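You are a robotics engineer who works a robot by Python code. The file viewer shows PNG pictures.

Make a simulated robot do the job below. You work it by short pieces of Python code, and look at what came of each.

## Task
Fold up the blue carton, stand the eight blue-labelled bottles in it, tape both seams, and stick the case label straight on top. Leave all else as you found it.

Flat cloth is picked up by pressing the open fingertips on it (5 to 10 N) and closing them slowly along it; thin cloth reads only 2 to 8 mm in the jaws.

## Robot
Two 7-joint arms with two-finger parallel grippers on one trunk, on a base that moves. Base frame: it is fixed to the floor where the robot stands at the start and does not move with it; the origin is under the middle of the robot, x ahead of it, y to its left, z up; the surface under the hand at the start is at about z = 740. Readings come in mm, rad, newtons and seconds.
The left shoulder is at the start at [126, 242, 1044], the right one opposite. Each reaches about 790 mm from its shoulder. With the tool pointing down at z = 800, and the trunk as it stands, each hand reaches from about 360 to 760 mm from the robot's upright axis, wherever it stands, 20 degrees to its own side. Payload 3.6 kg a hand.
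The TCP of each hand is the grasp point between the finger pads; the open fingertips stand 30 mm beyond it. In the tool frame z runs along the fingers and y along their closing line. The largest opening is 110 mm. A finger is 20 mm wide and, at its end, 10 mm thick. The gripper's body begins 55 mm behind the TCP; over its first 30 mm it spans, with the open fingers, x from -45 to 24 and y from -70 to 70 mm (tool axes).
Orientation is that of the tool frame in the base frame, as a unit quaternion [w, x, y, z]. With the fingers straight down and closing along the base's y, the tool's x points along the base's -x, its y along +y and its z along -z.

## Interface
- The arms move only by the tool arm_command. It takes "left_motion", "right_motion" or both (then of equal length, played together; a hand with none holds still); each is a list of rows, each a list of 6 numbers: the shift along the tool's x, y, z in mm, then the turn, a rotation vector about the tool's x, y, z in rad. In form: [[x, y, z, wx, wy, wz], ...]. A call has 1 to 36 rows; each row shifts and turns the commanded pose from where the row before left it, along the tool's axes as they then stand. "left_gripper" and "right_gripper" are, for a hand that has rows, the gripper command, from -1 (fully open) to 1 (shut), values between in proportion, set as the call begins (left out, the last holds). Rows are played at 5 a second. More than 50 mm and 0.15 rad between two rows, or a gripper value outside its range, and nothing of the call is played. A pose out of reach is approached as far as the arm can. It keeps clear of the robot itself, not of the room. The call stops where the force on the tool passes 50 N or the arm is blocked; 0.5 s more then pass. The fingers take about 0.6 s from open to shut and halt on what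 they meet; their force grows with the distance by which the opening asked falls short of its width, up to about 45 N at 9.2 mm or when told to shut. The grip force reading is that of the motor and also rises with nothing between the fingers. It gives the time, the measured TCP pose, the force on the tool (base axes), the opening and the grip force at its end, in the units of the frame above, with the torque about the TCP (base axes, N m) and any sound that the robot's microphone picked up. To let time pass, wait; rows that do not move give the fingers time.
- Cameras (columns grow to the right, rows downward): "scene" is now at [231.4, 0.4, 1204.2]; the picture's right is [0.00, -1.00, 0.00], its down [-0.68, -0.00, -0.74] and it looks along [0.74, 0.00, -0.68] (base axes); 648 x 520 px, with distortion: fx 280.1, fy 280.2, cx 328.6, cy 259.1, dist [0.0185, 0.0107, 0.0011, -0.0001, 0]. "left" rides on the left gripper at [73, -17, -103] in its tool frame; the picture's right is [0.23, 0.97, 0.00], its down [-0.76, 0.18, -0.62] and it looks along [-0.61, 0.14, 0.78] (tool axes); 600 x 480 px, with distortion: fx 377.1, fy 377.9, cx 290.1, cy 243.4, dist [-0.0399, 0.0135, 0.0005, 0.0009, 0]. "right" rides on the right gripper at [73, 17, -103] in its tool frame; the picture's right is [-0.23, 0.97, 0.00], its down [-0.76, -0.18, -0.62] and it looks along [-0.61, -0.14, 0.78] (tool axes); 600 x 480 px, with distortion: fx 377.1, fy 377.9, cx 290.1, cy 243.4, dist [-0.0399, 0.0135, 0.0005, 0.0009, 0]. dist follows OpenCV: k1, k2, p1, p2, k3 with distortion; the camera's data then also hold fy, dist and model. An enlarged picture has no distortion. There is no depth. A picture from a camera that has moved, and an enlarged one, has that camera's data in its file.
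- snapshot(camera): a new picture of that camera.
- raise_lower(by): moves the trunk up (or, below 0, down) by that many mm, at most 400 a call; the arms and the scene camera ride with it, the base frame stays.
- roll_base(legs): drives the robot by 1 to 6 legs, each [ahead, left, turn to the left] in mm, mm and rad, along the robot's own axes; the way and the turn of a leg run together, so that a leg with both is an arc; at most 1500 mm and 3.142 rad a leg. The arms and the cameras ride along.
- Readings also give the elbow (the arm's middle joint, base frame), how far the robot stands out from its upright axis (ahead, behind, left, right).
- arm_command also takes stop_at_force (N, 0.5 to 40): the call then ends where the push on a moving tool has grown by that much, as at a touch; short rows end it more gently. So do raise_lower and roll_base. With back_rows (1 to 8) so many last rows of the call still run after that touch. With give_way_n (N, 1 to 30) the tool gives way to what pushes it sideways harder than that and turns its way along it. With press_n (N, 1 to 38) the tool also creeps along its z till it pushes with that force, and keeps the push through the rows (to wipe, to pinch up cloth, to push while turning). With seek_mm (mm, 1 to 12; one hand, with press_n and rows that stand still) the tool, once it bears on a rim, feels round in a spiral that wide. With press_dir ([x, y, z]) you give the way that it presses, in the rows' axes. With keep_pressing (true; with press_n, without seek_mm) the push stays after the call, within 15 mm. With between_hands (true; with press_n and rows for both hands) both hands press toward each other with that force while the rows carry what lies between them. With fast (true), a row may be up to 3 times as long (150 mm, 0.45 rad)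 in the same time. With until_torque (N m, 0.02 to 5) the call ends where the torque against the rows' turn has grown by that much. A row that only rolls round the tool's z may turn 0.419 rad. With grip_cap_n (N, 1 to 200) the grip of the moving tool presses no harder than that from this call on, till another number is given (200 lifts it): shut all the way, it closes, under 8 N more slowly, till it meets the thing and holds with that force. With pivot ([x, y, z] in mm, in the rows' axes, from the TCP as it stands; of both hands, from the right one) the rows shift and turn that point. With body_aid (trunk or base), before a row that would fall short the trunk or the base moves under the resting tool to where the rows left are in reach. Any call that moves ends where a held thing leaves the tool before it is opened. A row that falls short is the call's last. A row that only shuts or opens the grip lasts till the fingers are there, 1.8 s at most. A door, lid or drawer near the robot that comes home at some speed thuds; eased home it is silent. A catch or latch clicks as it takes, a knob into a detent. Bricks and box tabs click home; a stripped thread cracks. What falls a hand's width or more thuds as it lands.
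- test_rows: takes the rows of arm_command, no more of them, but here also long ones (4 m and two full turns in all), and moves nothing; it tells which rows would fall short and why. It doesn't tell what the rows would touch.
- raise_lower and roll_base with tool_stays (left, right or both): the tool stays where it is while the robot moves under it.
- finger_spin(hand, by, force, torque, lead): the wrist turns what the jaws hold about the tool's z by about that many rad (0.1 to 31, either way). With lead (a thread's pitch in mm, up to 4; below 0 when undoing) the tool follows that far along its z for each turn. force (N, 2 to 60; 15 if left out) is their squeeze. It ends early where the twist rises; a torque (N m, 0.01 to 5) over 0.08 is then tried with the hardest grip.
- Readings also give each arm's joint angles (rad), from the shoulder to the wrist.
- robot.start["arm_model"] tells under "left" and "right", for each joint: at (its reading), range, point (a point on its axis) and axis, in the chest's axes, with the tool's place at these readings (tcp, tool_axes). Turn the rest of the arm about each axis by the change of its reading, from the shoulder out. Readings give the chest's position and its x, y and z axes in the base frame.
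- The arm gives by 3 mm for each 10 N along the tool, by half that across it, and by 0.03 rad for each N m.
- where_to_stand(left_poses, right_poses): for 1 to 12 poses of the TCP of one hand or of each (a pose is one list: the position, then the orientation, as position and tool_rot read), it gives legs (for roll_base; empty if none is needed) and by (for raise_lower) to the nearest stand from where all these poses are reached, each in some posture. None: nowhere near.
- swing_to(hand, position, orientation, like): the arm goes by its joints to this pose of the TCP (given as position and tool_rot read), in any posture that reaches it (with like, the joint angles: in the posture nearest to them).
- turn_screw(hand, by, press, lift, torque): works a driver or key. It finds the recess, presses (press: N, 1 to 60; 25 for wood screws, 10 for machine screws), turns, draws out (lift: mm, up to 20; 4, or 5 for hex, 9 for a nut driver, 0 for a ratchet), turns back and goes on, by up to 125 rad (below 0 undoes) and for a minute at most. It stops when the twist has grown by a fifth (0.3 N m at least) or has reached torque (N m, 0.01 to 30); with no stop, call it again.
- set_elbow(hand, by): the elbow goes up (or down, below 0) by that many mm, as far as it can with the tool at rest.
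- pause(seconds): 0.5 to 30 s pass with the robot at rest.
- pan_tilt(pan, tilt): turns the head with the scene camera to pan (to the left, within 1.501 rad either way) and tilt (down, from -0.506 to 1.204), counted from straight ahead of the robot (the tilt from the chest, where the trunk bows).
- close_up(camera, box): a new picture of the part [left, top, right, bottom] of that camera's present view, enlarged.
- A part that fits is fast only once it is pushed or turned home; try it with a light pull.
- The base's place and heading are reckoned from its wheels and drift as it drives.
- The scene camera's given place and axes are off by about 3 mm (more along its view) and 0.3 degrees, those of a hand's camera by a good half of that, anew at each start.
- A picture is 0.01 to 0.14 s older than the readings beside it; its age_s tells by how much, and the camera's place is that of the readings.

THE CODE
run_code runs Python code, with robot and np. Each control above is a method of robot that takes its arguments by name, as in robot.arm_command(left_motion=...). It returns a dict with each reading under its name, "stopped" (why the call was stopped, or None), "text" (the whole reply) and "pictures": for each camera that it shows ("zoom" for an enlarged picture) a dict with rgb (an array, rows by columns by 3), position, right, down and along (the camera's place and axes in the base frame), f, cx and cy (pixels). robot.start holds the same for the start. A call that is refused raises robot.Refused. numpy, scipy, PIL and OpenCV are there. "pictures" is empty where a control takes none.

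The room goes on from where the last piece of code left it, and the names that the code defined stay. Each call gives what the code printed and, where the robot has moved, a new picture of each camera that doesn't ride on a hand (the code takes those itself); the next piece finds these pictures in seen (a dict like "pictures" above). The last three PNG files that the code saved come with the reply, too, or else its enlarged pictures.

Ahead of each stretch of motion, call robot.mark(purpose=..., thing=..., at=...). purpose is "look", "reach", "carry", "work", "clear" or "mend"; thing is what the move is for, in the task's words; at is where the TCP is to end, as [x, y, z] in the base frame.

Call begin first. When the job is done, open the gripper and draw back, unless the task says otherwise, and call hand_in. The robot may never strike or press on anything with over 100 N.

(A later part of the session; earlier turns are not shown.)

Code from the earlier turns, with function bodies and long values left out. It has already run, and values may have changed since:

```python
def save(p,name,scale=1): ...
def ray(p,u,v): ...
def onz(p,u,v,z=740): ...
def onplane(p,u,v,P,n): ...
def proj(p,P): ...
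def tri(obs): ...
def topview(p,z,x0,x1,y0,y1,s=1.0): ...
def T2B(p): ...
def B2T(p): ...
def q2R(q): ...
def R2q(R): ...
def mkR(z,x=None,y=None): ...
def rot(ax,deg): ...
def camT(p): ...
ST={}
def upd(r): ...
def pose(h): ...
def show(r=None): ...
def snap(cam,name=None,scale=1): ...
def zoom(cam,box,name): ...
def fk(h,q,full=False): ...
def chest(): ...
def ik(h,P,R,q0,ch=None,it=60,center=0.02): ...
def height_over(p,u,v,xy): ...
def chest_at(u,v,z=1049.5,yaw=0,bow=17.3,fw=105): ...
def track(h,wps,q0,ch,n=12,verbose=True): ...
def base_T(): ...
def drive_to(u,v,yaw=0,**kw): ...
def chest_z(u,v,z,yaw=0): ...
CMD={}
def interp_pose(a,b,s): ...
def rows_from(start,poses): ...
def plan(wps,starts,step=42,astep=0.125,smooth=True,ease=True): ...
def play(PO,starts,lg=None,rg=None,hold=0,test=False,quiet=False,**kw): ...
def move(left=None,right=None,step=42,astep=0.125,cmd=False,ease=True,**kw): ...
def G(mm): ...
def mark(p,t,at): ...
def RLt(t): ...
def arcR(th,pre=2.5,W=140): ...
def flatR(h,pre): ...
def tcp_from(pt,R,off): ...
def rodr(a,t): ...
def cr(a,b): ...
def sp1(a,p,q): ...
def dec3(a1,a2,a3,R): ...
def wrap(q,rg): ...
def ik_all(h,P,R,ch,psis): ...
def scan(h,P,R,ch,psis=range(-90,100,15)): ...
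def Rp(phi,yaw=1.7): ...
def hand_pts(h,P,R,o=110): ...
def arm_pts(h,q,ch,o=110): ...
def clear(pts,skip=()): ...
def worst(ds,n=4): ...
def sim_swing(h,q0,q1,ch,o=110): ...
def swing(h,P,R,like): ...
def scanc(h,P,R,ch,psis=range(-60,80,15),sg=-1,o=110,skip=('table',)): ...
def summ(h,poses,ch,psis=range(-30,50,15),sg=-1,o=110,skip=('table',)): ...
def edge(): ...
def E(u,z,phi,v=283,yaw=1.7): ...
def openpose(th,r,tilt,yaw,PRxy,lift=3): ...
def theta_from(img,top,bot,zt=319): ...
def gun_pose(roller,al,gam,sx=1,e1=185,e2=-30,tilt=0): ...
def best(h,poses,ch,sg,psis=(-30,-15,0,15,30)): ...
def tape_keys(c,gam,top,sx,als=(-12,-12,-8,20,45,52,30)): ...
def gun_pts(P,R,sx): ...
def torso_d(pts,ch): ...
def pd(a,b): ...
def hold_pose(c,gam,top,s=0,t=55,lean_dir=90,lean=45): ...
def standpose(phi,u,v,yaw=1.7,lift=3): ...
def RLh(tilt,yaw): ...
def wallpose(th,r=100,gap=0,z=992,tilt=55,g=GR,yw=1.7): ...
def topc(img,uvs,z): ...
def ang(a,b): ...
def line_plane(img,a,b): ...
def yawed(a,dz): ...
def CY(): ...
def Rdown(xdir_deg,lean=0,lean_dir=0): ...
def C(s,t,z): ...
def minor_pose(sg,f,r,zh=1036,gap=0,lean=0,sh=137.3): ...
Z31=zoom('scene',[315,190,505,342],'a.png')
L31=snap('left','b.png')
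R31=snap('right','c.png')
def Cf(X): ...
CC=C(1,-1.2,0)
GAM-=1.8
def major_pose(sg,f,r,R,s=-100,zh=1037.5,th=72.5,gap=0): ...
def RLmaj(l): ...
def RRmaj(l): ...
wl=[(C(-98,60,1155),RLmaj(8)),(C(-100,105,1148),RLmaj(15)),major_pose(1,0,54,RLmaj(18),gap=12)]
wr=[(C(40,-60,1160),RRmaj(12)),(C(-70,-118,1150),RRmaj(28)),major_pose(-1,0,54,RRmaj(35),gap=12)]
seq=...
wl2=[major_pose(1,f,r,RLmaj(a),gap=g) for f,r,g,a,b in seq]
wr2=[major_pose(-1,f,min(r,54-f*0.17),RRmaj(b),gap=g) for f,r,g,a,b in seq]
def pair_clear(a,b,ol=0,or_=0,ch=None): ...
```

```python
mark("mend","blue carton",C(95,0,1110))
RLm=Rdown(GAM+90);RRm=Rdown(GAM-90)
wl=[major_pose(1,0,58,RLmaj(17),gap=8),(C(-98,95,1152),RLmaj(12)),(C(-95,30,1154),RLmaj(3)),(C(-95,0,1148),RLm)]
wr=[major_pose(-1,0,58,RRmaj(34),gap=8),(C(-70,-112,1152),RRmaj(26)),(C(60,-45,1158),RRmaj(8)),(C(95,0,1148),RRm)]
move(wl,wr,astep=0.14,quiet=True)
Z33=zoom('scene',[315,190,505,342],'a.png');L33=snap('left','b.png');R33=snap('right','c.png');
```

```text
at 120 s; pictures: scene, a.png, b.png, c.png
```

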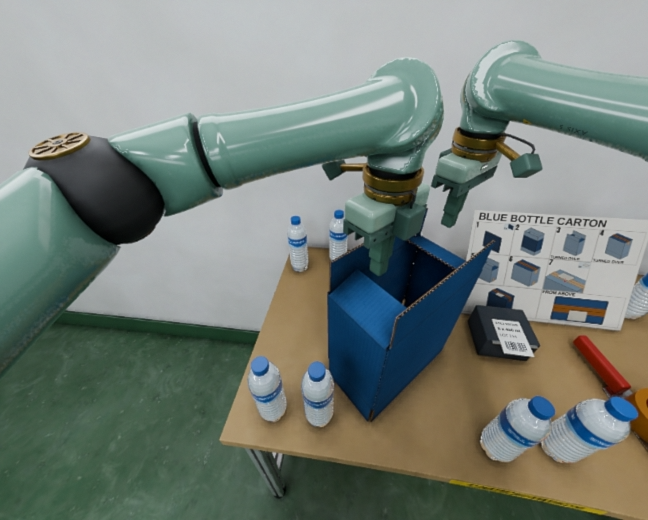

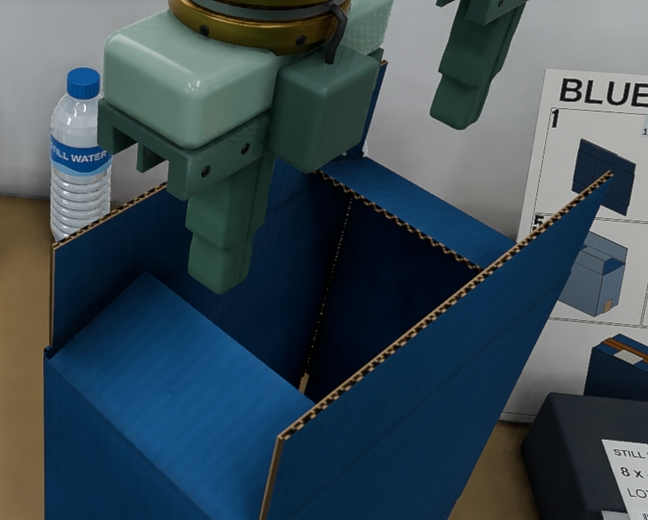

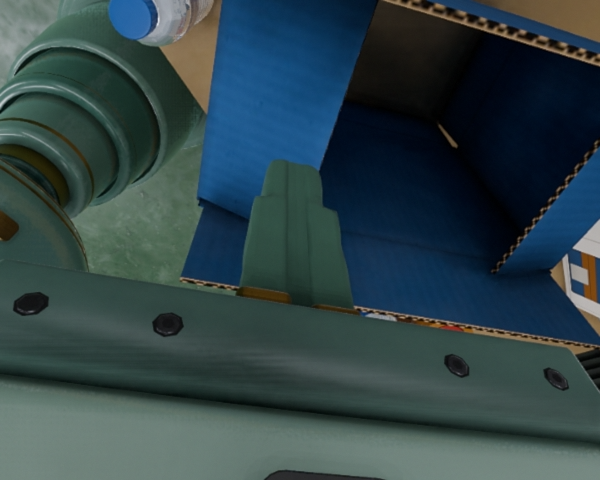

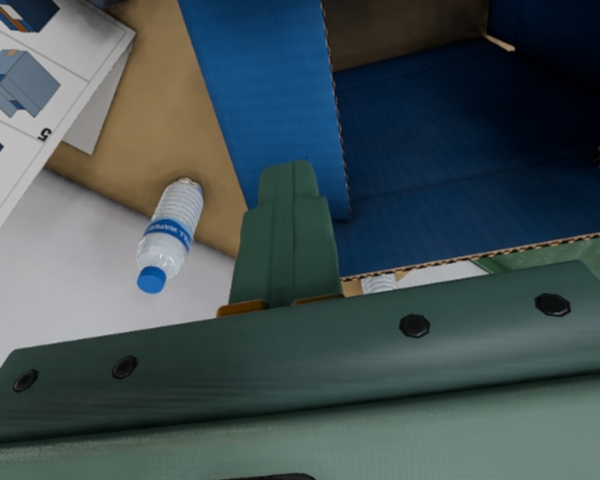

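```python
print([Cf(onz(L33,*uv,1035)) for uv in[(198,198),(210,70),(550,270)]],[Cf(onz(R33,*uv,1035)) for uv in[(182,10),(246,203)]])
print([Cf(onz(Z33,*uv,1036)) for uv in[(46,351),(366,157)]])
```

```text
[array([-141.8,  -74.1, 1035. ]), array([-142.4,    9.3, 1035. ]), array([ 132.9,  -76. , 1035. ])] [array([ 135.5,  -60. , 1035. ]), array([ 138.9,   55.8, 1035. ])]
[array([-133.2,   73.1, 1036. ]), array([ 137.4,   69.3, 1036. ])]
at 120 s; pictures: none, as the robot has not moved
```

```python
CC=C(-1.3,0,0)
def tipd(sg,s,z): return (C(sg*s,0,z+30),RLm if sg<0 else RRm)
pre=[(95,1062),(95,1038),(97,1024),(102,1012)]
mark("work","blue carton",C(122,0,1035))
move([tipd(-1,*p) for p in pre],[tipd(1,*p) for p in pre],step=25,quiet=True)
seq=[(108,1006),(115,1003),(123,1002)]
move([tipd(-1,*p) for p in seq],[tipd(1,*p) for p in seq],step=3,cmd=True,ease=False,stop_at_force=12,hold=4)
print(Cf(pose('left')[0]),Cf(pose('right')[0]))
L34=snap('left','b.png');R34=snap('right','c.png');
```

```text
t 124.0 stopped: None
left p [ 132.7  336.6 1034.3] z [0.01, -0.0, -1.0] x [0.68, 0.74, 0.0] F [ 5.6 -5.7  1. ] M [-0.1, -0.09, 0.0] open 0.0 gf 34.6
   q [1.57, 0.06, -1.53, 1.53, 2.1, -1.94, -0.35] elbow [  34.2  606.5 1220.6]
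right p [ 314.5  170.9 1031. ] z [-0.01, 0.0, -1.0] x [-0.67, -0.74, 0.0] F [-6.6  6.6 -1.9] M [0.11, 0.12, -0.03] open 0.0 gf 33.9
   q [1.67, 0.56, -1.66, 1.18, 2.17, -1.79, 0.49] elbow [  86.1   -5.7 1246. ]
  >> left_mean force: [6.77, -5.5, 1.1]
  >> right_mean force: [-7.15, 5.34, -0.98]
  >> left joints allow a turn about the tool's z of: [3.142, -4.189]
  >> right joints allow a turn about the tool's z of: [2.793, -3.665]
[-124.3   -0.  1034.3] [ 121.8   -0.4 1031. ]
at 124 s; pictures: scene, b.png, c.png
```

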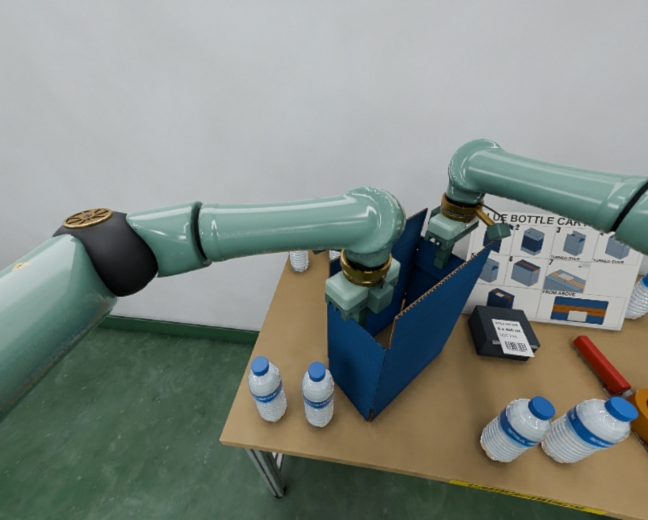

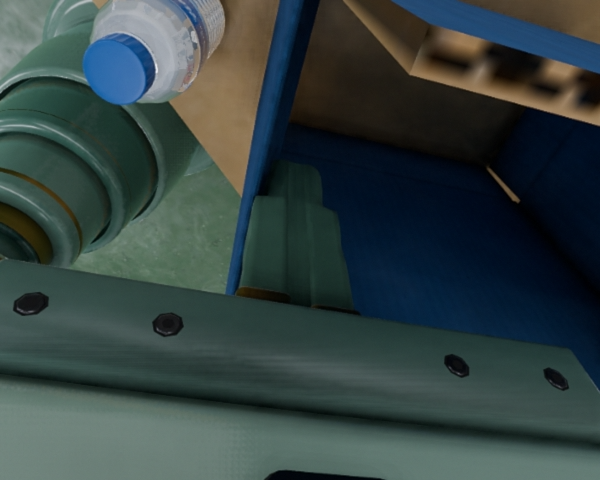

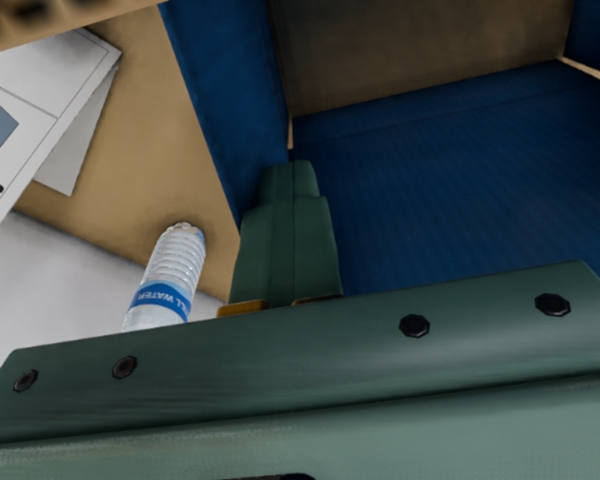

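```python
move([tipd(-1,124.5,1002)],[tipd(1,124.5,1002)],step=2,cmd=True,ease=False,hold=4)
mark("clear","blue carton",C(90,-10,1152))
out=[(108,1008),(99,1020),(95,1040),(93,1070),(90,1122)]
move([tipd(-1,*p) for p in out],[tipd(1,*p) for p in out],step=28,cmd=True,quiet=True)
Z35=zoom('scene',[315,190,505,342],'a.png');L35=snap('left','b.png');R35=snap('right','c.png');
```

```text
t 125.1 stopped: None
left p [ 132.6  336.3 1033.2] z [0.01, -0.01, -1.0] x [0.68, 0.74, 0.0] F [ 8.  -8.5  1.9] M [-0.17, -0.16, 0.03] open 0.0 gf 34.3
   q [1.57, 0.06, -1.53, 1.54, 2.09, -1.94, -0.35] elbow [  34.9  612.  1218.6]
right p [ 314.3  171.1 1031.1] z [-0.01, 0.0, -1.0] x [-0.67, -0.74, 0.0] F [-7.3  7.1 -1.3] M [0.1, 0.1, -0.09] open 0.0 gf 33.7
   q [1.67, 0.56, -1.66, 1.19, 2.17, -1.79, 0.49] elbow [  86.1   -5.7 1246. ]
  >> left_mean force: [8.32, -6.52, 1.2]
  >> right_mean force: [-8.46, 6.12, -0.9]
  >> left joints allow a turn about the tool's z of: [3.142, -4.189]
  >> right joints allow a turn about the tool's z of: [2.793, -3.665]
at 127 s; pictures: scene, a.png, b.png, c.png
```

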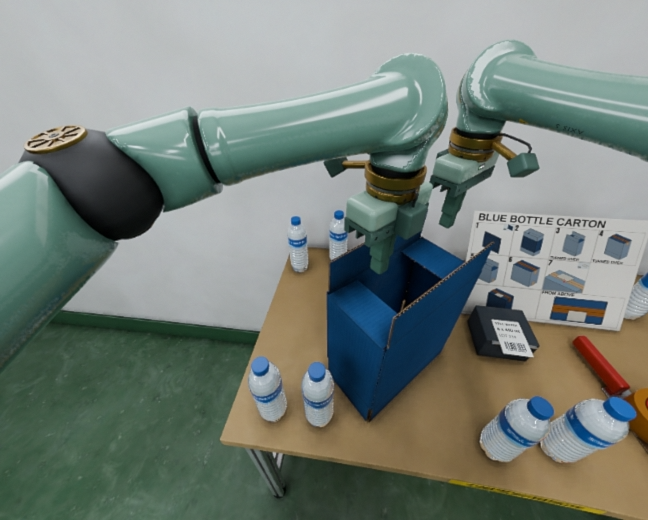

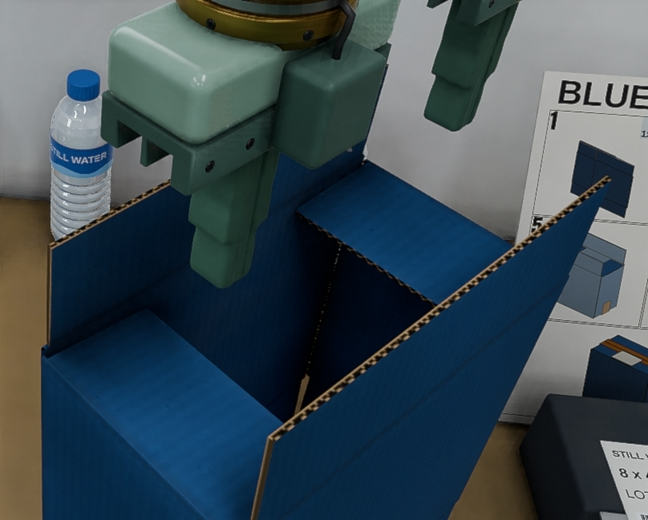

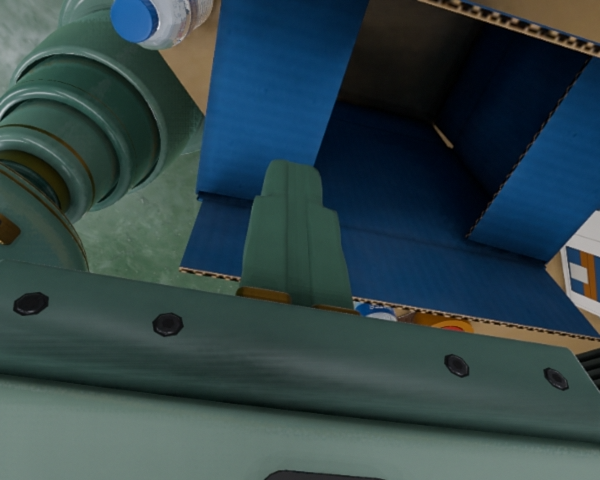

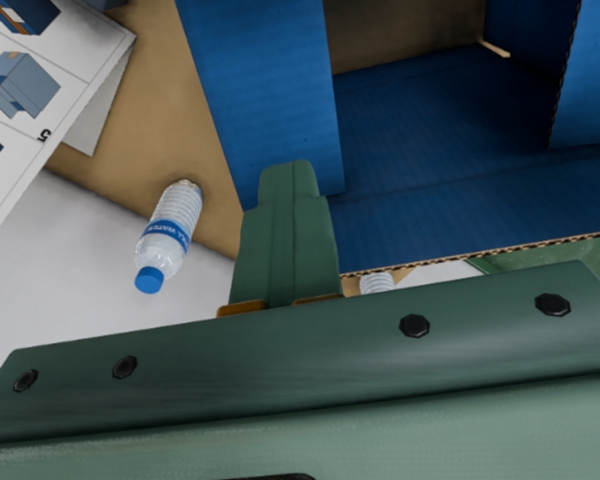

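```python
for nm,obs in {'Lmin tip':[(Z35,147,309),(R35,549,148)],'Rmin tip':[(Z35,297,209),(R35,344,192)]}.items():
    X,e=tri(obs);print(nm,Cf(X),e)
for k,uv in {'D':(49,245),'A':(272,438),'B':(608,178)}.items(): print(k,Cf(onz(Z35,*uv,1109)))
print([Cf(onz(Z35,*uv,1036)) for uv in[(42,353),(366,161)]],[Cf(onz(L35,*uv,1035)) for uv in[(197,192),(545,265)]])
```

```text
Lmin tip [ -64.2   65.6 1029.8] [0.8, 0.8]
Rmin tip [  69.5   68.  1030. ] [1.0, 1.0]
D [-128.4   75.2 1109. ]
A [-133.9  -67.5 1109. ]
B [ 128.7  -70.9 1109. ]
[array([-133.6,   74.7, 1036. ]), array([ 137.6,   67.9, 1036. ])] [array([-140.7,  -70.6, 1035. ]), array([ 134.6,  -76.7, 1035. ])]
at 127 s; pictures: none, as the robot has not moved
```

```python
GAM-=0.9;CC=C(0,0.5,0)
wl=[(C(-98,60,1155),RLmaj(8)),(C(-100,103,1148),RLmaj(15)),major_pose(1,2,54,RLmaj(18),gap=8)]
wr=[(C(40,-60,1160),RRmaj(12)),(C(-70,-116,1150),RRmaj(28)),major_pose(-1,2,54,RRmaj(35),gap=8)]
seq=[(3,54,0.5,18,35),(12,54,0,18,36),(22,54,0,18,37),(33,54,0,17,38),(45,54,0,15,40),(57,54,0,12,42)]
wl2=[major_pose(1,f,r,RLmaj(a),gap=g) for f,r,g,a,b in seq];wr2=[major_pose(-1,f,r-f*0.1,RRmaj(b),gap=g) for f,r,g,a,b in seq]
mark("reach","blue carton",wr[-1][0])
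move(wl,wr,astep=0.14,quiet=True)
mark("work","blue carton",wr2[-1][0])
move(wl2,wr2,step=5,cmd=True,ease=False,stop_at_force=15,hold=2)
Z36=zoom('scene',[300,190,500,350],'a.png');snap('left','b.png');snap('right','c.png');
```

```text
t 132.2 stopped: None
left p [ 176.3  352.3 1103.4] z [-0.05, -0.2, -0.98] x [0.68, 0.72, -0.18] F [3.5 4.7 2.2] M [0.14, -0.08, -0.01] open 0.0 gf 34.5
   q [1.59, 0.12, -1.34, 1.38, 2.24, -1.99, -0.55] elbow [  33.4  627.9 1234.2]
right p [ 118.9  277.6 1094.4] z [0.21, 0.64, -0.74] x [-0.61, -0.51, -0.61] F [-4.2 -5.1  6.5] M [-0.03, 0.03, -0.04] open 0.0 gf 34.4
   q [1.58, 1.02, -1.52, 2.31, 1.63, -1.0, 0.93] elbow [   8.6 -126.1 1235.3]
  >> left_mean force: [3.01, 5.68, 3.16]
  >> right_mean force: [-3.21, -4.73, 5.88]
  >> left joints allow a turn about the tool's z of: [2.967, -4.189]
  >> right joints allow a turn about the tool's z of: [1.92, -3.84]
at 132 s; pictures: scene, a.png, b.png, c.png
```

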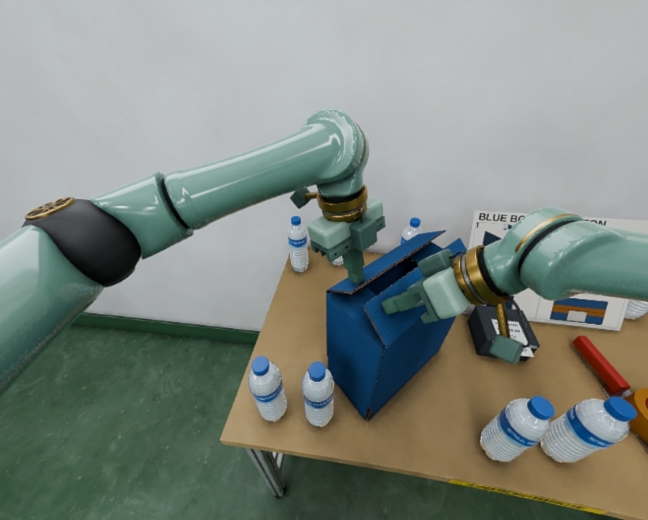

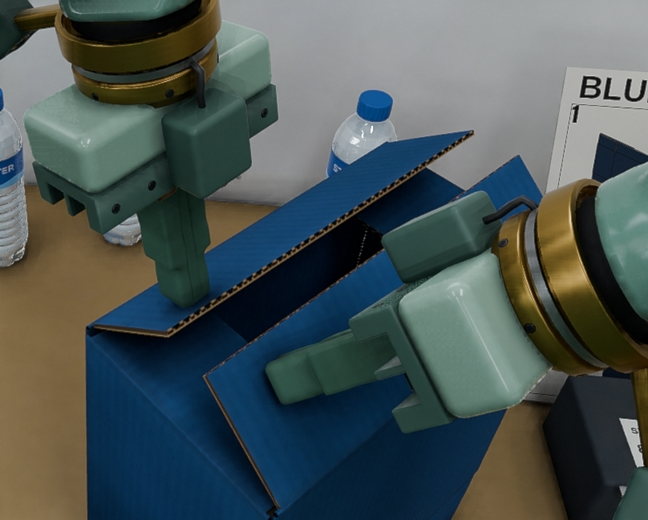

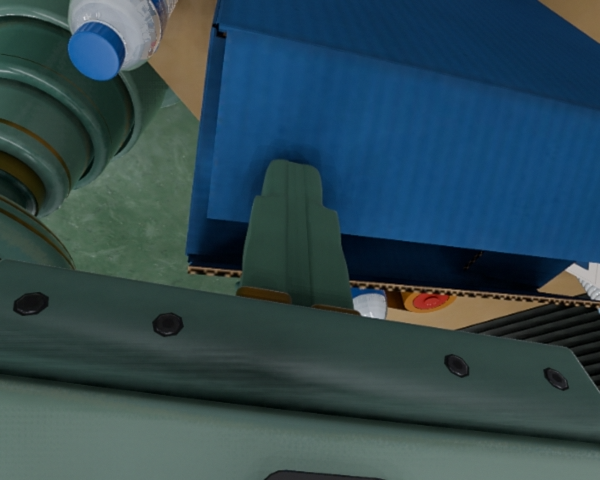

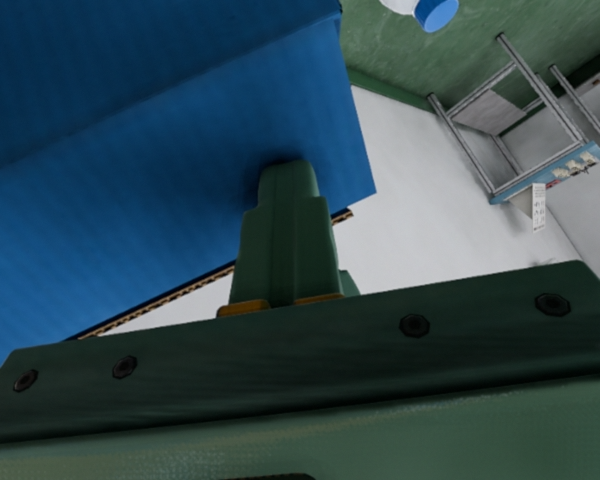

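```python
seq=[(66,54,47,10,45),(75,54,45,8,48),(83,54,43,6,51),(89,54,41,5,53)]
wl2=[major_pose(1,f,r,RLmaj(a)) for f,r,r2,a,b in seq];wr2=[major_pose(-1,f,r2,RRmaj(b)) for f,r,r2,a,b in seq]
print([pair_clear(a,b) for a,b in zip(wl2,wr2)],pair_clear((C(-100,0,1070),RLmaj(0)),wr2[-1]))
mark("work","blue carton",wr2[-1][0])
move(wl2,wr2,step=5,cmd=True,ease=False,stop_at_force=15,hold=2)
print(Cf(pose('left')[0]),Cf(pose('right')[0]))
Z37=zoom('scene',[300,200,500,360],'a.png');L37=snap('left','b.png');R37=snap('right','c.png');
```

```text
[42, 38, 36, 36] 17
t 134.2 stopped: None
left p [ 165.2  336.7 1075.5] z [-0.03, -0.09, -1.0] x [0.68, 0.73, -0.09] F [-2.5 -2.   6.5] M [-0.09, 0.12, 0.01] open 0.0 gf 34.7
   q [1.59, 0.05, -1.42, 1.38, 2.19, -2.0, -0.48] elbow [  33.4  607.5 1230.5]
right p [ 120.9  276.2 1072.3] z [0.25, 0.77, -0.59] x [-0.57, -0.38, -0.73] F [ 4.3  2.4 10.6] M [0.25, -0.18, 0.03] open 0.0 gf 34.6
   q [1.38, 1.11, -1.5, 2.33, 1.38, -0.69, 0.79] elbow [ -16.  -144.8 1206.1]
  >> left_mean force: [-1.78, -1.64, 6.06]
  >> right_mean force: [2.68, 2.95, 9.97]
  >> left joints allow a turn about the tool's z of: [2.967, -4.189]
  >> right joints allow a turn about the tool's z of: [2.094, -5.061]
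[-100.6   19.8 1075.5] [ -91.5  -54.6 1072.3]
at 134 s; pictures: scene, a.png, b.png, c.png
```

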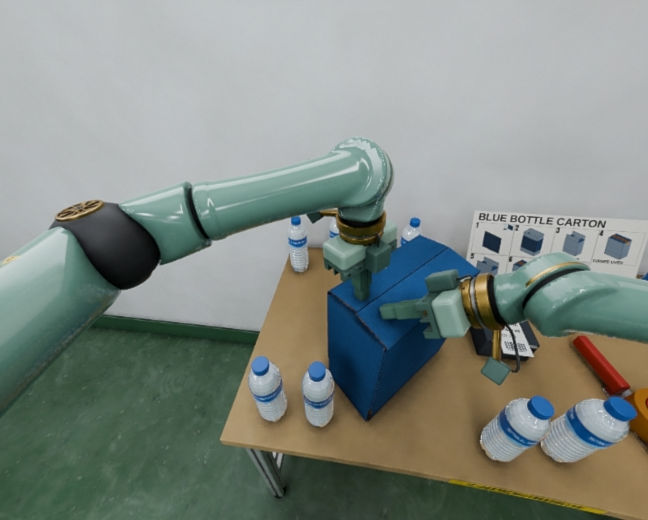

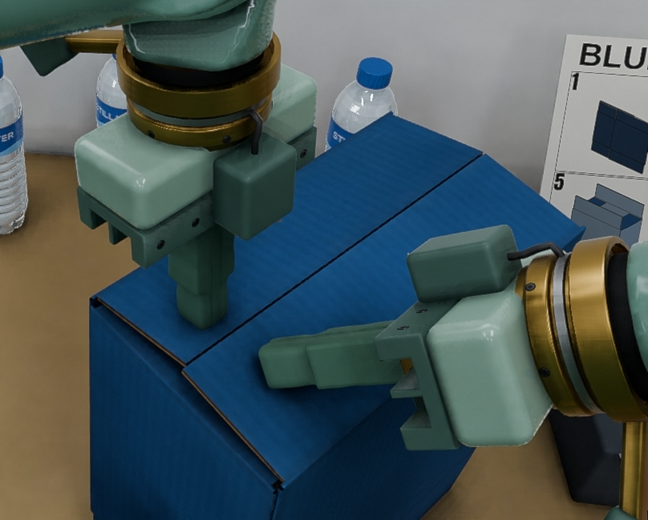

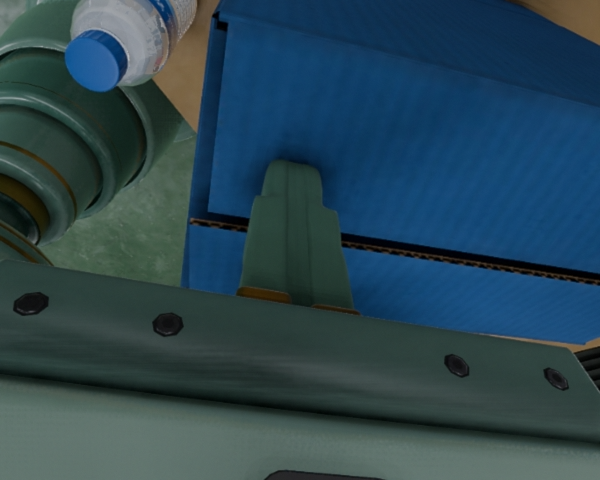

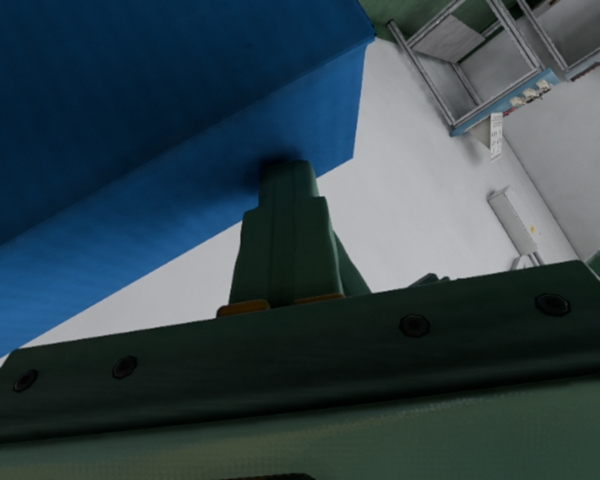

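```python
pl,Rl=CMD['left'];pr,Rr=CMD['right'];sdir=CY()[:,0];tdir=CY()[:,1]
mark("work","blue carton",C(-102,0,1069))
wl=[(pl+[0,0,-2.5]-1.5*sdir,Rl),(C(-102,9,1069.5),RLmaj(2)),(C(-102,-1.5,1069),RLmaj(0))]
wr=[(pr+[0,0,-7]+2.5*sdir,Rr),(pr+[0,0,-8]+2.5*sdir,Rr),(pr+[0,0,-8]+2.5*sdir,Rr)]
move(wl,wr,step=3,cmd=True,ease=False,hold=3)
print(Cf(pose('left')[0]),Cf(pose('right')[0]))
Z37=zoom('scene',[300,200,500,440],'a.png');L37=snap('left','b.png')
```

```text
t 136.9 stopped: None
left p [ 152.   323.4 1073.6] z [0.0, 0.0, -1.0] x [0.68, 0.73, 0.0] F [2.7 2.  3.7] M [0.08, -0.05, 0.01] open 0.0 gf 34.5
   q [1.64, -0.01, -1.49, 1.4, 2.2, -2.02, -0.38] elbow [  38.5  586.9 1243.5]
right p [ 120.9  275.4 1064.4] z [0.24, 0.76, -0.6] x [-0.57, -0.39, -0.73] F [-4.4 -0.1  8.4] M [0.15, 0.02, 0.04] open 0.0 gf 34.6
   q [1.36, 1.1, -1.51, 2.31, 1.38, -0.68, 0.77] elbow [ -15.6 -143.4 1200.8]
  >> left_mean force: [2.68, 3.01, 3.82]
  >> right_mean force: [-4.49, -0.86, 8.67]
  >> left joints allow a turn about the tool's z of: [2.967, -4.014]
  >> right joints allow a turn about the tool's z of: [2.269, -5.061]
[-101.1    1.  1073.6] [ -90.9  -55.2 1064.4]
at 137 s; pictures: scene, a.png, b.png
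```

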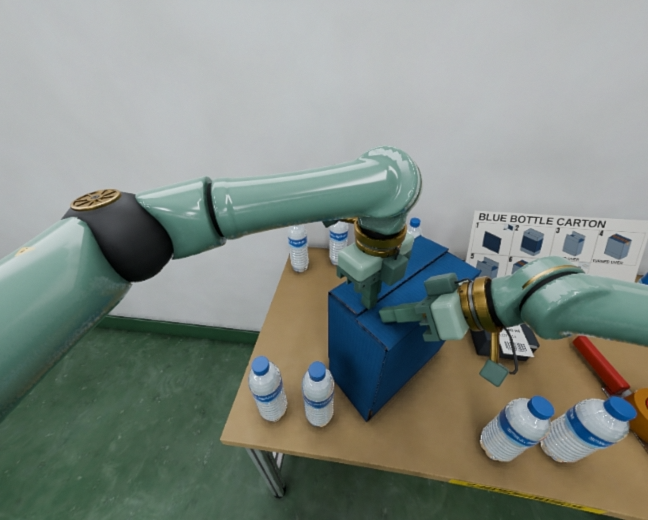

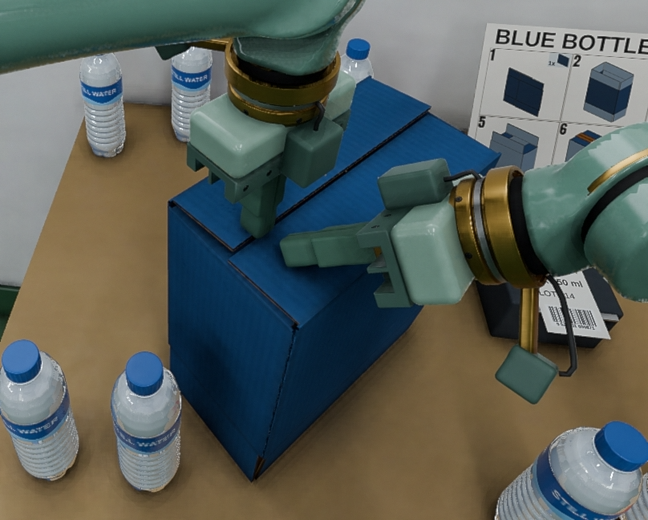

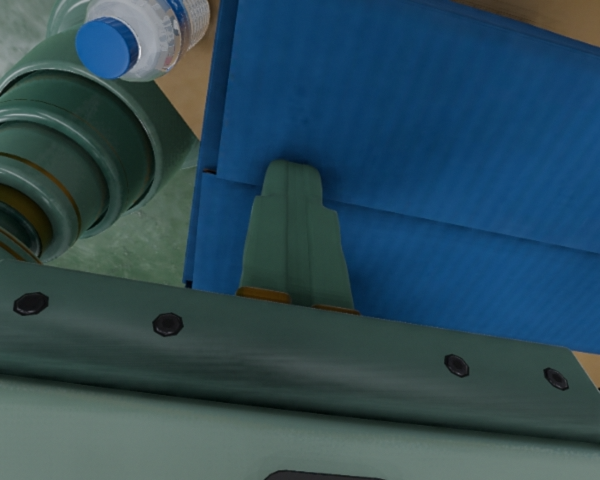

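```python
ZL37=zoom('left',[170,100,370,260],'a.png');Z38=zoom('scene',[320,225,490,361],'b.png')
for uv in[(216,172),(260,183),(400,215),(590,251),(236,5),(480,5),(598,48)]: print(uv,Cf(onz(L37,*uv,1043.6)),Cf(onz(L37,*uv,1039)))
for uv in[(202,172),(192,280),(197,172),(215,5)]: print(uv,Cf(onz(L37,*uv,1036)))
```

```text
(216, 172) [-131.7   -3.7 1043.6] [-132.2   -6.2 1039. ]
(260, 183) [-113.9   -4.5 1043.6] [-113.7   -7.1 1039. ]
(400, 215) [ -52.7   -5.7 1043.6] [ -50.4   -8.4 1039. ]
(590, 251) [  43.    -3.4 1043.6] [  48.5   -5.9 1039. ]
(236, 5) [-132.6   54.4 1043.6] [-133.1   53.8 1039. ]
(480, 5) [ -60.1   72.1 1043.6] [ -58.1   72.2 1039. ]
(598, 48) [ -16.    70.9 1043.6] [ -12.4   70.9 1039. ]
(202, 172) [-138.1   -9.3 1036. ]
(192, 280) [-137.4  -72.9 1036. ]
(197, 172) [-140.2   -9.7 1036. ]
(215, 5) [-140.    51.9 1036. ]
at 137 s; pictures: a.png, b.png
```

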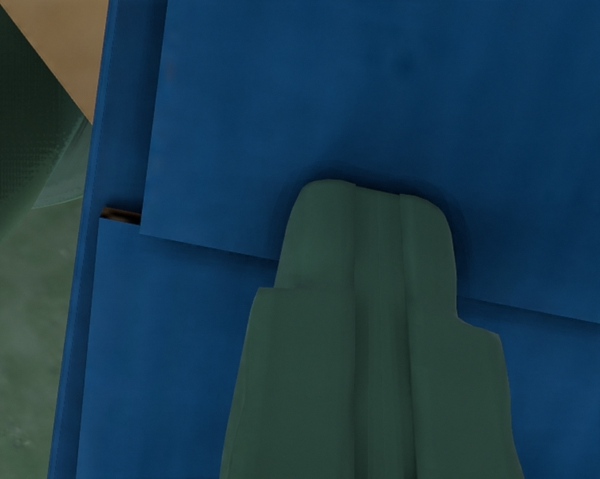

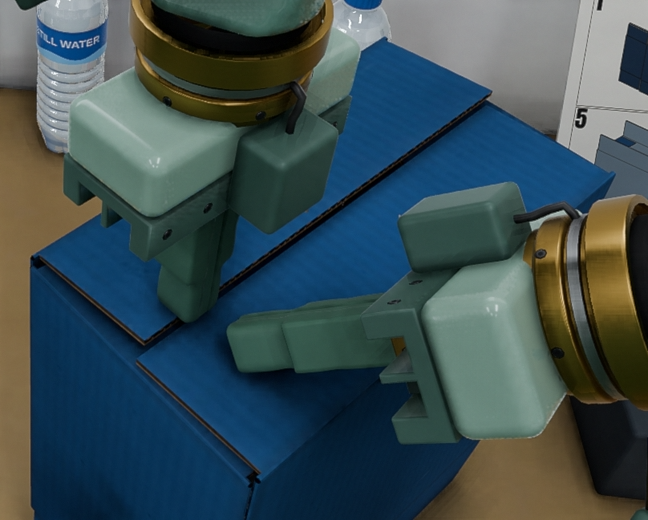

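```python
pl,Rl=CMD['left'];pr,Rr=CMD['right']
wl=[(pl-5*tdir-0.5*sdir,Rl),(pl-6*tdir-1.5*sdir+[0,0,-1],Rl),(pl-5*tdir-1.5*sdir+[0,0,-5],Rl)]
wr=[(pr+4*sdir+1*tdir,Rr),(pr+7*sdir+1*tdir,Rr),(pr+6*sdir+1*tdir+[0,0,1],Rr)]
move(wl,wr,step=2.5,cmd=True,ease=False,hold=3)
print(Cf(pose('left')[0]),Cf(pose('right')[0]))
ZL37=zoom('left',[170,100,370,260],'a.png');Z38=zoom('scene',[320,225,490,361],'b.png')
```

```text
t 138.6 stopped: None
left p [ 145.1  317.7 1067.6] z [0.0, 0.0, -1.0] x [0.68, 0.73, 0.0] F [3.  0.1 5.4] M [-0.01, -0.13, 0.01] open 0.0 gf 34.6
   q [1.63, -0.02, -1.49, 1.42, 2.18, -2.01, -0.36] elbow [  36.5  588.5 1240.8]
right p [ 124.   271.1 1064.5] z [0.24, 0.77, -0.6] x [-0.57, -0.39, -0.73] F [-3.8  1.5  8.6] M [0.16, 0.02, 0.08] open 0.0 gf 33.8
   q [1.37, 1.11, -1.51, 2.3, 1.42, -0.67, 0.72] elbow [ -16.8 -146.5 1199.4]
  >> left_mean force: [3.27, 0.1, 5.48]
  >> right_mean force: [-4.96, 1.14, 7.78]
  >> left joints allow a turn about the tool's z of: [2.967, -4.014]
  >> right joints allow a turn about the tool's z of: [2.269, -5.061]
[-102.3   -7.8 1067.6] [ -85.7  -56.2 1064.5]
at 139 s; pictures: scene, a.png, b.png
```

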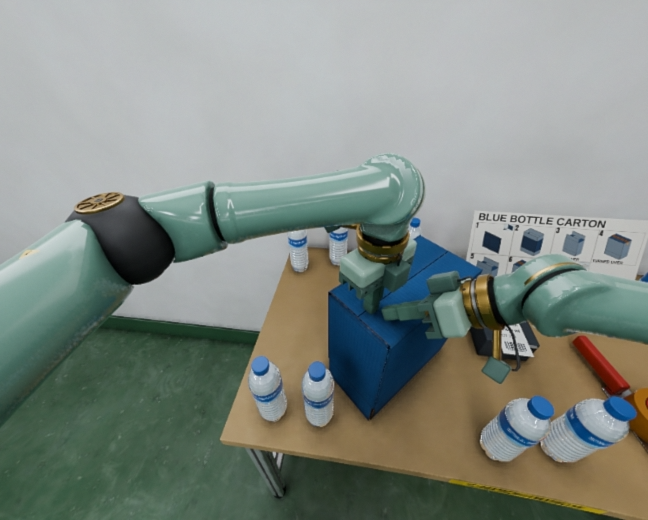

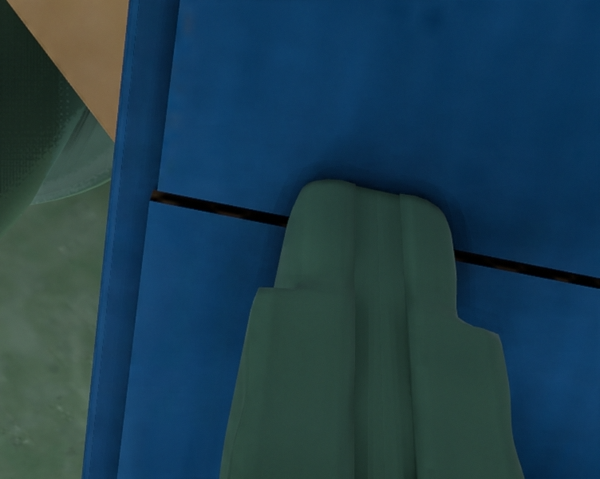

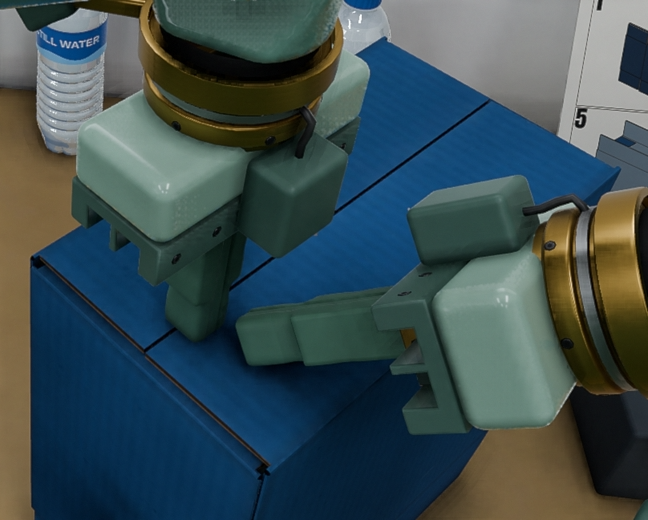

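```python
TOP=1038.
def Cg(s,t,z): return C(s,t,z)
def gp(s,dz,al,t=0,top=None): return gun_pose(C(s,t,(top or TOP)+dz),al,GAM,-1,e1=180)
KEYS=[(151,-50,-12),(151,0,-12),(138,12.5,-8),(30,12.5,0),(-60,12.5,30),(-138,12.5,48),(-151,-50,52),(-151,-50,28)]
def hold2(s=-10,t=56,ld=130,lean=50):
    d=rot([0,0,1],GAM+ld)@np.array([1.,0,0]);R=Rdown(GAM+ld,lean,GAM+ld);return (C(s,t,TOP+8)-30*R[:,2],R)
GH=np.array([226.,-255.5,776]);RG=Rdown(190)
def torso_d(pts,ch):
    X=(pts[:,:3]-ch[0])@ch[1];lo=np.array([-120,-165,-500]);hi=np.array([118,165,70])
    e=np.maximum(lo-X,X-hi);d=np.linalg.norm(np.maximum(e,0),axis=1)+np.minimum(e.max(1),0)-pts[:,3]
    d2=np.linalg.norm(X-[0,0,200],axis=1)-100-pts[:,3]
    d3=np.min([np.linalg.norm(X-[19,s*242,0],axis=1)-80-pts[:,3] for s in(1,-1)],0)
    return min(d.min(),d2.min(),d3.min())
res=[]
for by in(-5,2,9):
 for xc in(550,580,610):
  for yc in(0,50,100):
   for zs in(1130,1200,1270):
    b=CC[:2]-(rot([0,0,1],by)@[xc,yc,0])[:2]
    if b[0]>-290: continue
    ch=chest_z(b[0],b[1],zs,by);K=[gp(*k) for k in KEYS]
    bb=best('right',K,ch,-1,(0,15))
    if any(x is None for x in bb): continue
    l1=best('left',[pose('left'),hold2()],ch,-1,(0,15))
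    if any(x is None for x in l1): continue
    lp=arm_pts('left',l1[1][2],ch,0)
    dt=min(min(torso_d(gun_pts(P,R,-1),ch),torso_d(hand_pts('right',P,R,22),ch)) for P,R in K);dl=min(pd(gun_pts(P,R,-1),lp[16:]) for P,R in K)
    g=best('right',[(GH,RG)],ch,-1,(0,15))[0]
    print(by,xc,yc,zs,b.round(),'mgR %.2f q4R %.2f-%.2f q4L %.2f %.2f mgL %.2f'%(min(x[1] for x in bb),min(x[2][3] for x in bb),max(x[2][3] for x in bb),l1[0][2][3],l1[1][2][3],min(x[1] for x in l1)),int(dt),int(dl),'gun',None if g is None else round(g[2][3],2))
```

```text
-5 550 0 1130 [-323.  301.] mgR 0.12 q4R 1.30-2.40 q4L 1.72 1.47 mgL 0.24 -39 -2 gun 0.59
-5 550 0 1200 [-323.  301.] mgR 0.18 q4R 1.14-2.34 q4L 1.67 1.33 mgL 0.27 -1 -2 gun None
-5 550 0 1270 [-323.  301.] mgR 0.28 q4R 0.81-2.24 q4L 1.56 1.09 mgL 0.25 25 -2 gun None
-5 550 50 1130 [-327.  252.] mgR 0.24 q4R 1.31-2.24 q4L 1.81 1.47 mgL 0.17 -39 -2 gun 0.85
-5 550 50 1200 [-327.  252.] mgR 0.33 q4R 1.16-2.18 q4L 1.76 1.33 mgL 0.20 -1 -2 gun None
-5 550 50 1270 [-327.  252.] mgR 0.41 q4R 0.83-2.08 q4L 1.65 1.09 mgL 0.18 25 -2 gun None
-5 550 100 1130 [-332.  202.] mgR 0.10 q4R 1.30-2.07 q4L 1.87 1.44 mgL 0.09 -39 -2 gun 1.01
-5 550 100 1200 [-332.  202.] mgR 0.18 q4R 1.14-2.01 q4L 1.82 1.30 mgL 0.13 -1 -2 gun None
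-5 550 100 1270 [-332.  202.] mgR 0.26 q4R 0.81-1.91 q4L 1.71 1.05 mgL 0.11 25 -2 gun None
-5 580 0 1130 [-353.  304.] mgR 0.12 q4R 1.09-2.33 q4L 1.59 1.30 mgL 0.18 -10 -2 gun None
-5 580 0 1200 [-353.  304.] mgR 0.24 q4R 0.89-2.27 q4L 1.53 1.13 mgL 0.19 28 -2 gun None
-5 580 50 1130 [-357.  254.] mgR 0.14 q4R 1.11-2.18 q4L 1.68 1.30 mgL 0.11 -10 -2 gun 0.47
-5 580 50 1200 [-357.  254.] mgR 0.31 q4R 0.91-2.11 q4L 1.62 1.13 mgL 0.13 28 -2 gun None
-5 580 50 1270 [-357.  254.] mgR 0.27 q4R 0.30-2.01 q4L 1.50 0.83 mgL 0.09 55 -2 gun None
-5 580 100 1130 [-361.  204.] mgR 0.16 q4R 1.09-2.01 q4L 1.74 1.26 mgL 0.04 -10 -2 gun 0.74
-5 580 100 1200 [-361.  204.] mgR 0.22 q4R 0.89-1.94 q4L 1.69 1.09 mgL 0.06 28 -7 gun None
-5 610 0 1130 [-383.  307.] mgR 0.10 q4R 0.83-2.26 q4L 1.45 1.09 mgL 0.11 18 -2 gun None
-5 610 0 1200 [-383.  307.] mgR 0.24 q4R 0.49-2.19 q4L 1.38 0.87 mgL 0.11 58 -2 gun None
-5 610 50 1130 [-387.  257.] mgR 0.09 q4R 0.85-2.10 q4L 1.54 1.09 mgL 0.05 18 -2 gun None
-5 610 50 1200 [-387.  257.] mgR 0.25 q4R 0.53-2.04 q4L 1.47 0.87 mgL 0.05 58 -2 gun None
2 550 0 1130 [-325.  234.] mgR 0.22 q4R 1.50-2.29 q4L 1.71 1.32 mgL 0.10 -36 -2 gun 1.12
2 550 0 1200 [-325.  234.] mgR 0.29 q4R 1.37-2.23 q4L 1.66 1.15 mgL 0.13 2 -2 gun 0.64
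2 550 0 1270 [-325.  234.] mgR 0.39 q4R 1.12-2.12 q4L 1.54 0.86 mgL 0.10 29 -2 gun None
2 550 50 1130 [-323.  184.] mgR 0.13 q4R 1.52-2.13 q4L 1.79 1.32 mgL 0.04 -36 -2 gun 1.27
2 550 50 1200 [-323.  184.] mgR 0.21 q4R 1.39-2.10 q4L 1.74 1.15 mgL 0.07 2 -9 gun 0.89
2 550 50 1270 [-323.  184.] mgR 0.29 q4R 1.14-2.00 q4L 1.63 0.86 mgL 0.05 29 -11 gun None
2 550 100 1200 [-321.  134.] mgR 0.07 q4R 1.38-1.95 q4L 1.80 1.12 mgL 0.01 2 -26 gun 1.04
2 580 0 1130 [-355.  233.] mgR 0.21 q4R 1.33-2.22 q4L 1.58 1.12 mgL 0.04 -6 -2 gun 0.91
2 580 0 1200 [-355.  233.] mgR 0.36 q4R 1.18-2.15 q4L 1.52 0.91 mgL 0.05 32 -2 gun None
at 139 s; pictures: none, as the robot has not moved
```

```python
pl,Rl=CMD['left'];pr,Rr=CMD['right']
mark("clear","blue carton",[150,20,1080])
wr=[(pr+[0,0,14]-8*tdir,Rr),(pr+[0,0,35]-70*tdir,Rdown(GAM-100,45,-115)),([140,20,1080],Rdown(-163,15,-160))]
wl=[(pl+[0,0,-2.5],Rl)]
move(wl,wr,cmd=True,rg=G(60),astep=0.14,hold=1)
mark("reach","tape gun",[226,-255,776])
drive_to(-335,215,1,tool_stays="left"); show()
show(robot.raise_lower(by=-50,tool_stays="left"))
ZL37=zoom('left',[170,100,370,260],'a.png');S39=snap('scene','b.png',1.5)
```

```text
t 139.7 stopped: None
left p [ 145.4  317.9 1067.5] z [-0.0, 0.0, -1.0] x [0.68, 0.73, 0.0] F [-1.3  1.8 11.7] M [0.06, 0.07, -0.01] open 0.0 gf 34.8
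   q [1.62, -0.02, -1.49, 1.41, 2.19, -2.01, -0.37] elbow [  35.7  586.1 1239.7]
right p [  89.5  208.  1088. ] z [0.3, 0.62, -0.73] x [-0.7, -0.37, -0.61] F [-0.5  0.6  0. ] M [-0.0, -0.01, 0.02] open 59.2 gf 0.1
   q [1.48, 1.33, -1.48, 2.51, 1.55, -0.96, 1.01] elbow [ -68.8 -183.1 1234.9]
  >> right hand out of reach, approached as far as the arm can: row 3 (row 3: joint 4 at its end (1 is at the shoulder); short by 12.0 mm and 0.052 rad)
  >> left joints allow a turn about the tool's z of: [2.967, -4.014]
  >> right joints allow a turn about the tool's z of: [1.92, -4.014]
base [-331.306, 217.33, 0.019] stopped None
t 142.7 stopped: None
left p [ 146.7  318.2 1068.6] z [0.0, -0.01, -1.0] x [0.68, 0.73, -0.0] F [-2.7  0.8 11.8] M [0.04, 0.06, 0.03] open 0.0 gf 35.1
   q [1.61, 0.45, -1.47, 1.64, 2.2, -2.02, -0.47] elbow [   7.8  573.4 1235.6]
right p [  34.9   49.  1089.5] z [0.37, 0.58, -0.73] x [-0.74, -0.29, -0.61] F [ 0.6 -1.   0. ] M [0.01, 0.01, 0.02] open 59.2 gf 0.0
   q [1.48, 1.33, -1.48, 2.51, 1.55, -0.96, 1.01] elbow [-167.6 -318.3 1234.6]
t 144.1 stopped: None
left p [ 146.1  320.  1072.4] z [0.0, -0.01, -1.0] x [0.68, 0.73, -0.0] F [0.  0.1 6.1] M [0.04, 0.0, -0.02] open 0.0 gf 34.8
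   q [1.77, 0.46, -1.46, 1.69, 2.36, -2.09, -0.39] elbow [  19.1  579.  1223.8]
right p [  43.    50.4 1029.9] z [0.34, 0.58, -0.74] x [-0.76, -0.29, -0.58] F [-0.3  0.6 -0.3] M [0.03, -0.03, 0.0] open 59.2 gf 0.0
   q [1.13, 1.31, -1.09, 2.51, 1.59, -1.07, 1.01] elbow [-157.7 -314.4 1153.1]
at 144 s; pictures: scene, a.png, b.png
```

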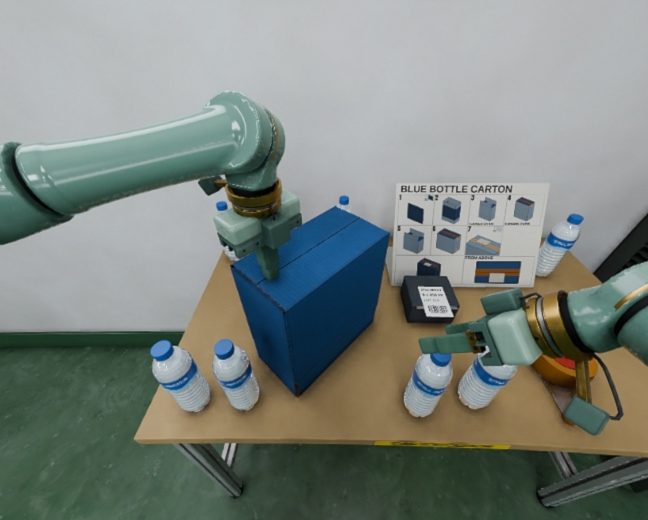

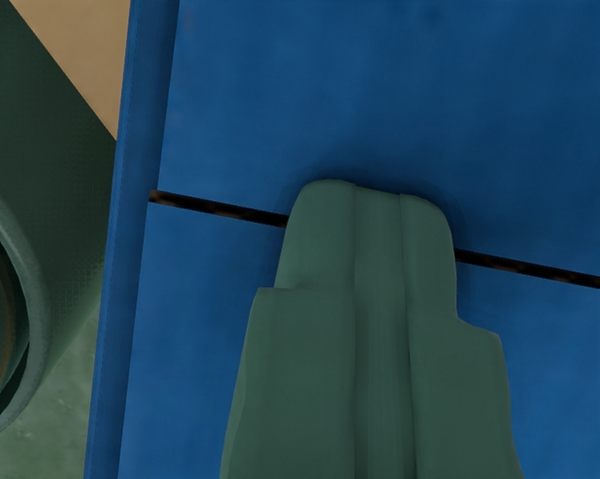

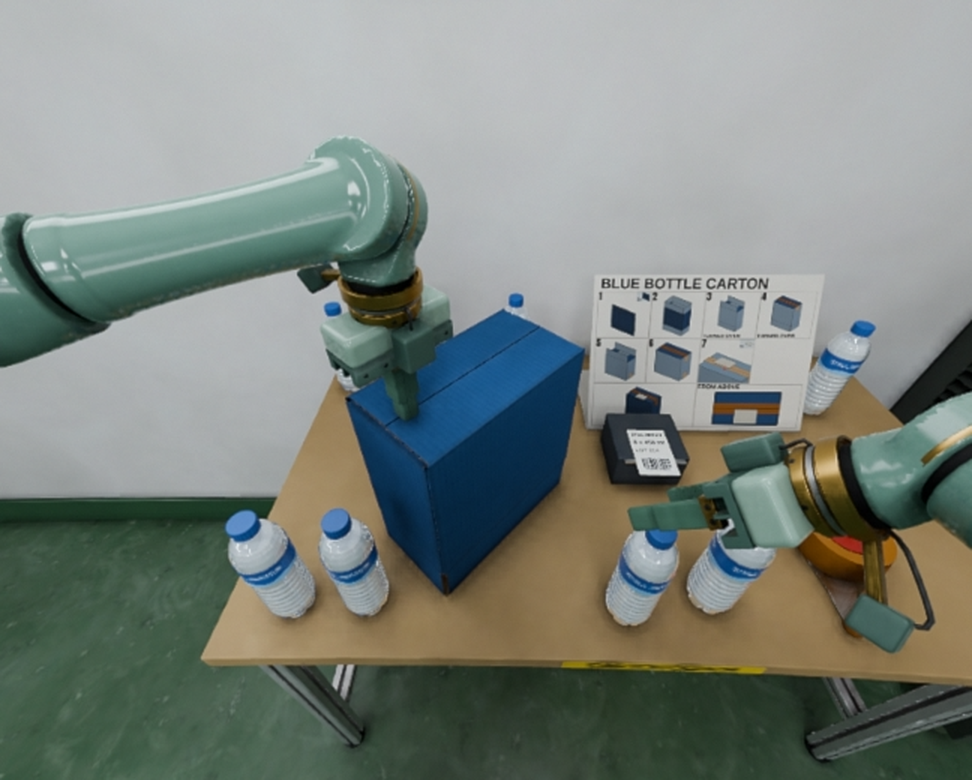

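```python
class Halt(Exception): pass
_play0=play
def play(PO,starts,ok_stop=False,**kw):
    r=_play0(PO,starts,**kw)
    if not kw.get('test'):
        if 'out of reach' in r['text']:
            for h in PO: CMD[h]=pose(h)
            print([l for l in r['text'].split('\n') if 'out of reach' in l]); raise Halt('fell short')
        if r['stopped'] and 'stop_at_force' not in kw and not ok_stop: raise Halt(r['stopped'])
    return r
RG=Rdown(190,12,190)
wr=[([120,-40,1050],Rdown(-150,28,-140)),([190,-200,1000],Rdown(-168,14,-168)),(GH+[-18,-3,85],RG)]
wl=[(pose('left')[0]+[0,0,-7.5],RLmaj(0))]
move(wl,wr,test=True)
summ('right',wr+[(GH,RG)],chest(),o=60)
```

```text
every row is in reach
   r -30:b2=87/0.3 -15:b2=87/0.3 0:b2=87/0.3 15:b2=87/0.2 15:b2=87/0.3 30:b2=87/0.3 45:b2=87/0.2 q4=2.21
   r -30:b2=109/0.8 -15:b2=109/0.8 0:b2=109/0.8 15:b2=109/0.3 15:b2=109/0.2 30:b2=109/0.5 45:b2=109/0.3 q4=1.67
   r -30:gun25/1.2 -15:gun25/1.1 0:gun25/1.0 15:gun25/0.5 30:gun25/0.1 45:gun25/0.0 q4=1.28
   r -30:gun-36/0.9 -15:gun-36/0.9 0:gun-36/0.9 15:gun-36/0.6 30:gun-36/0.3 q4=0.95
at 144 s; pictures: scene
```

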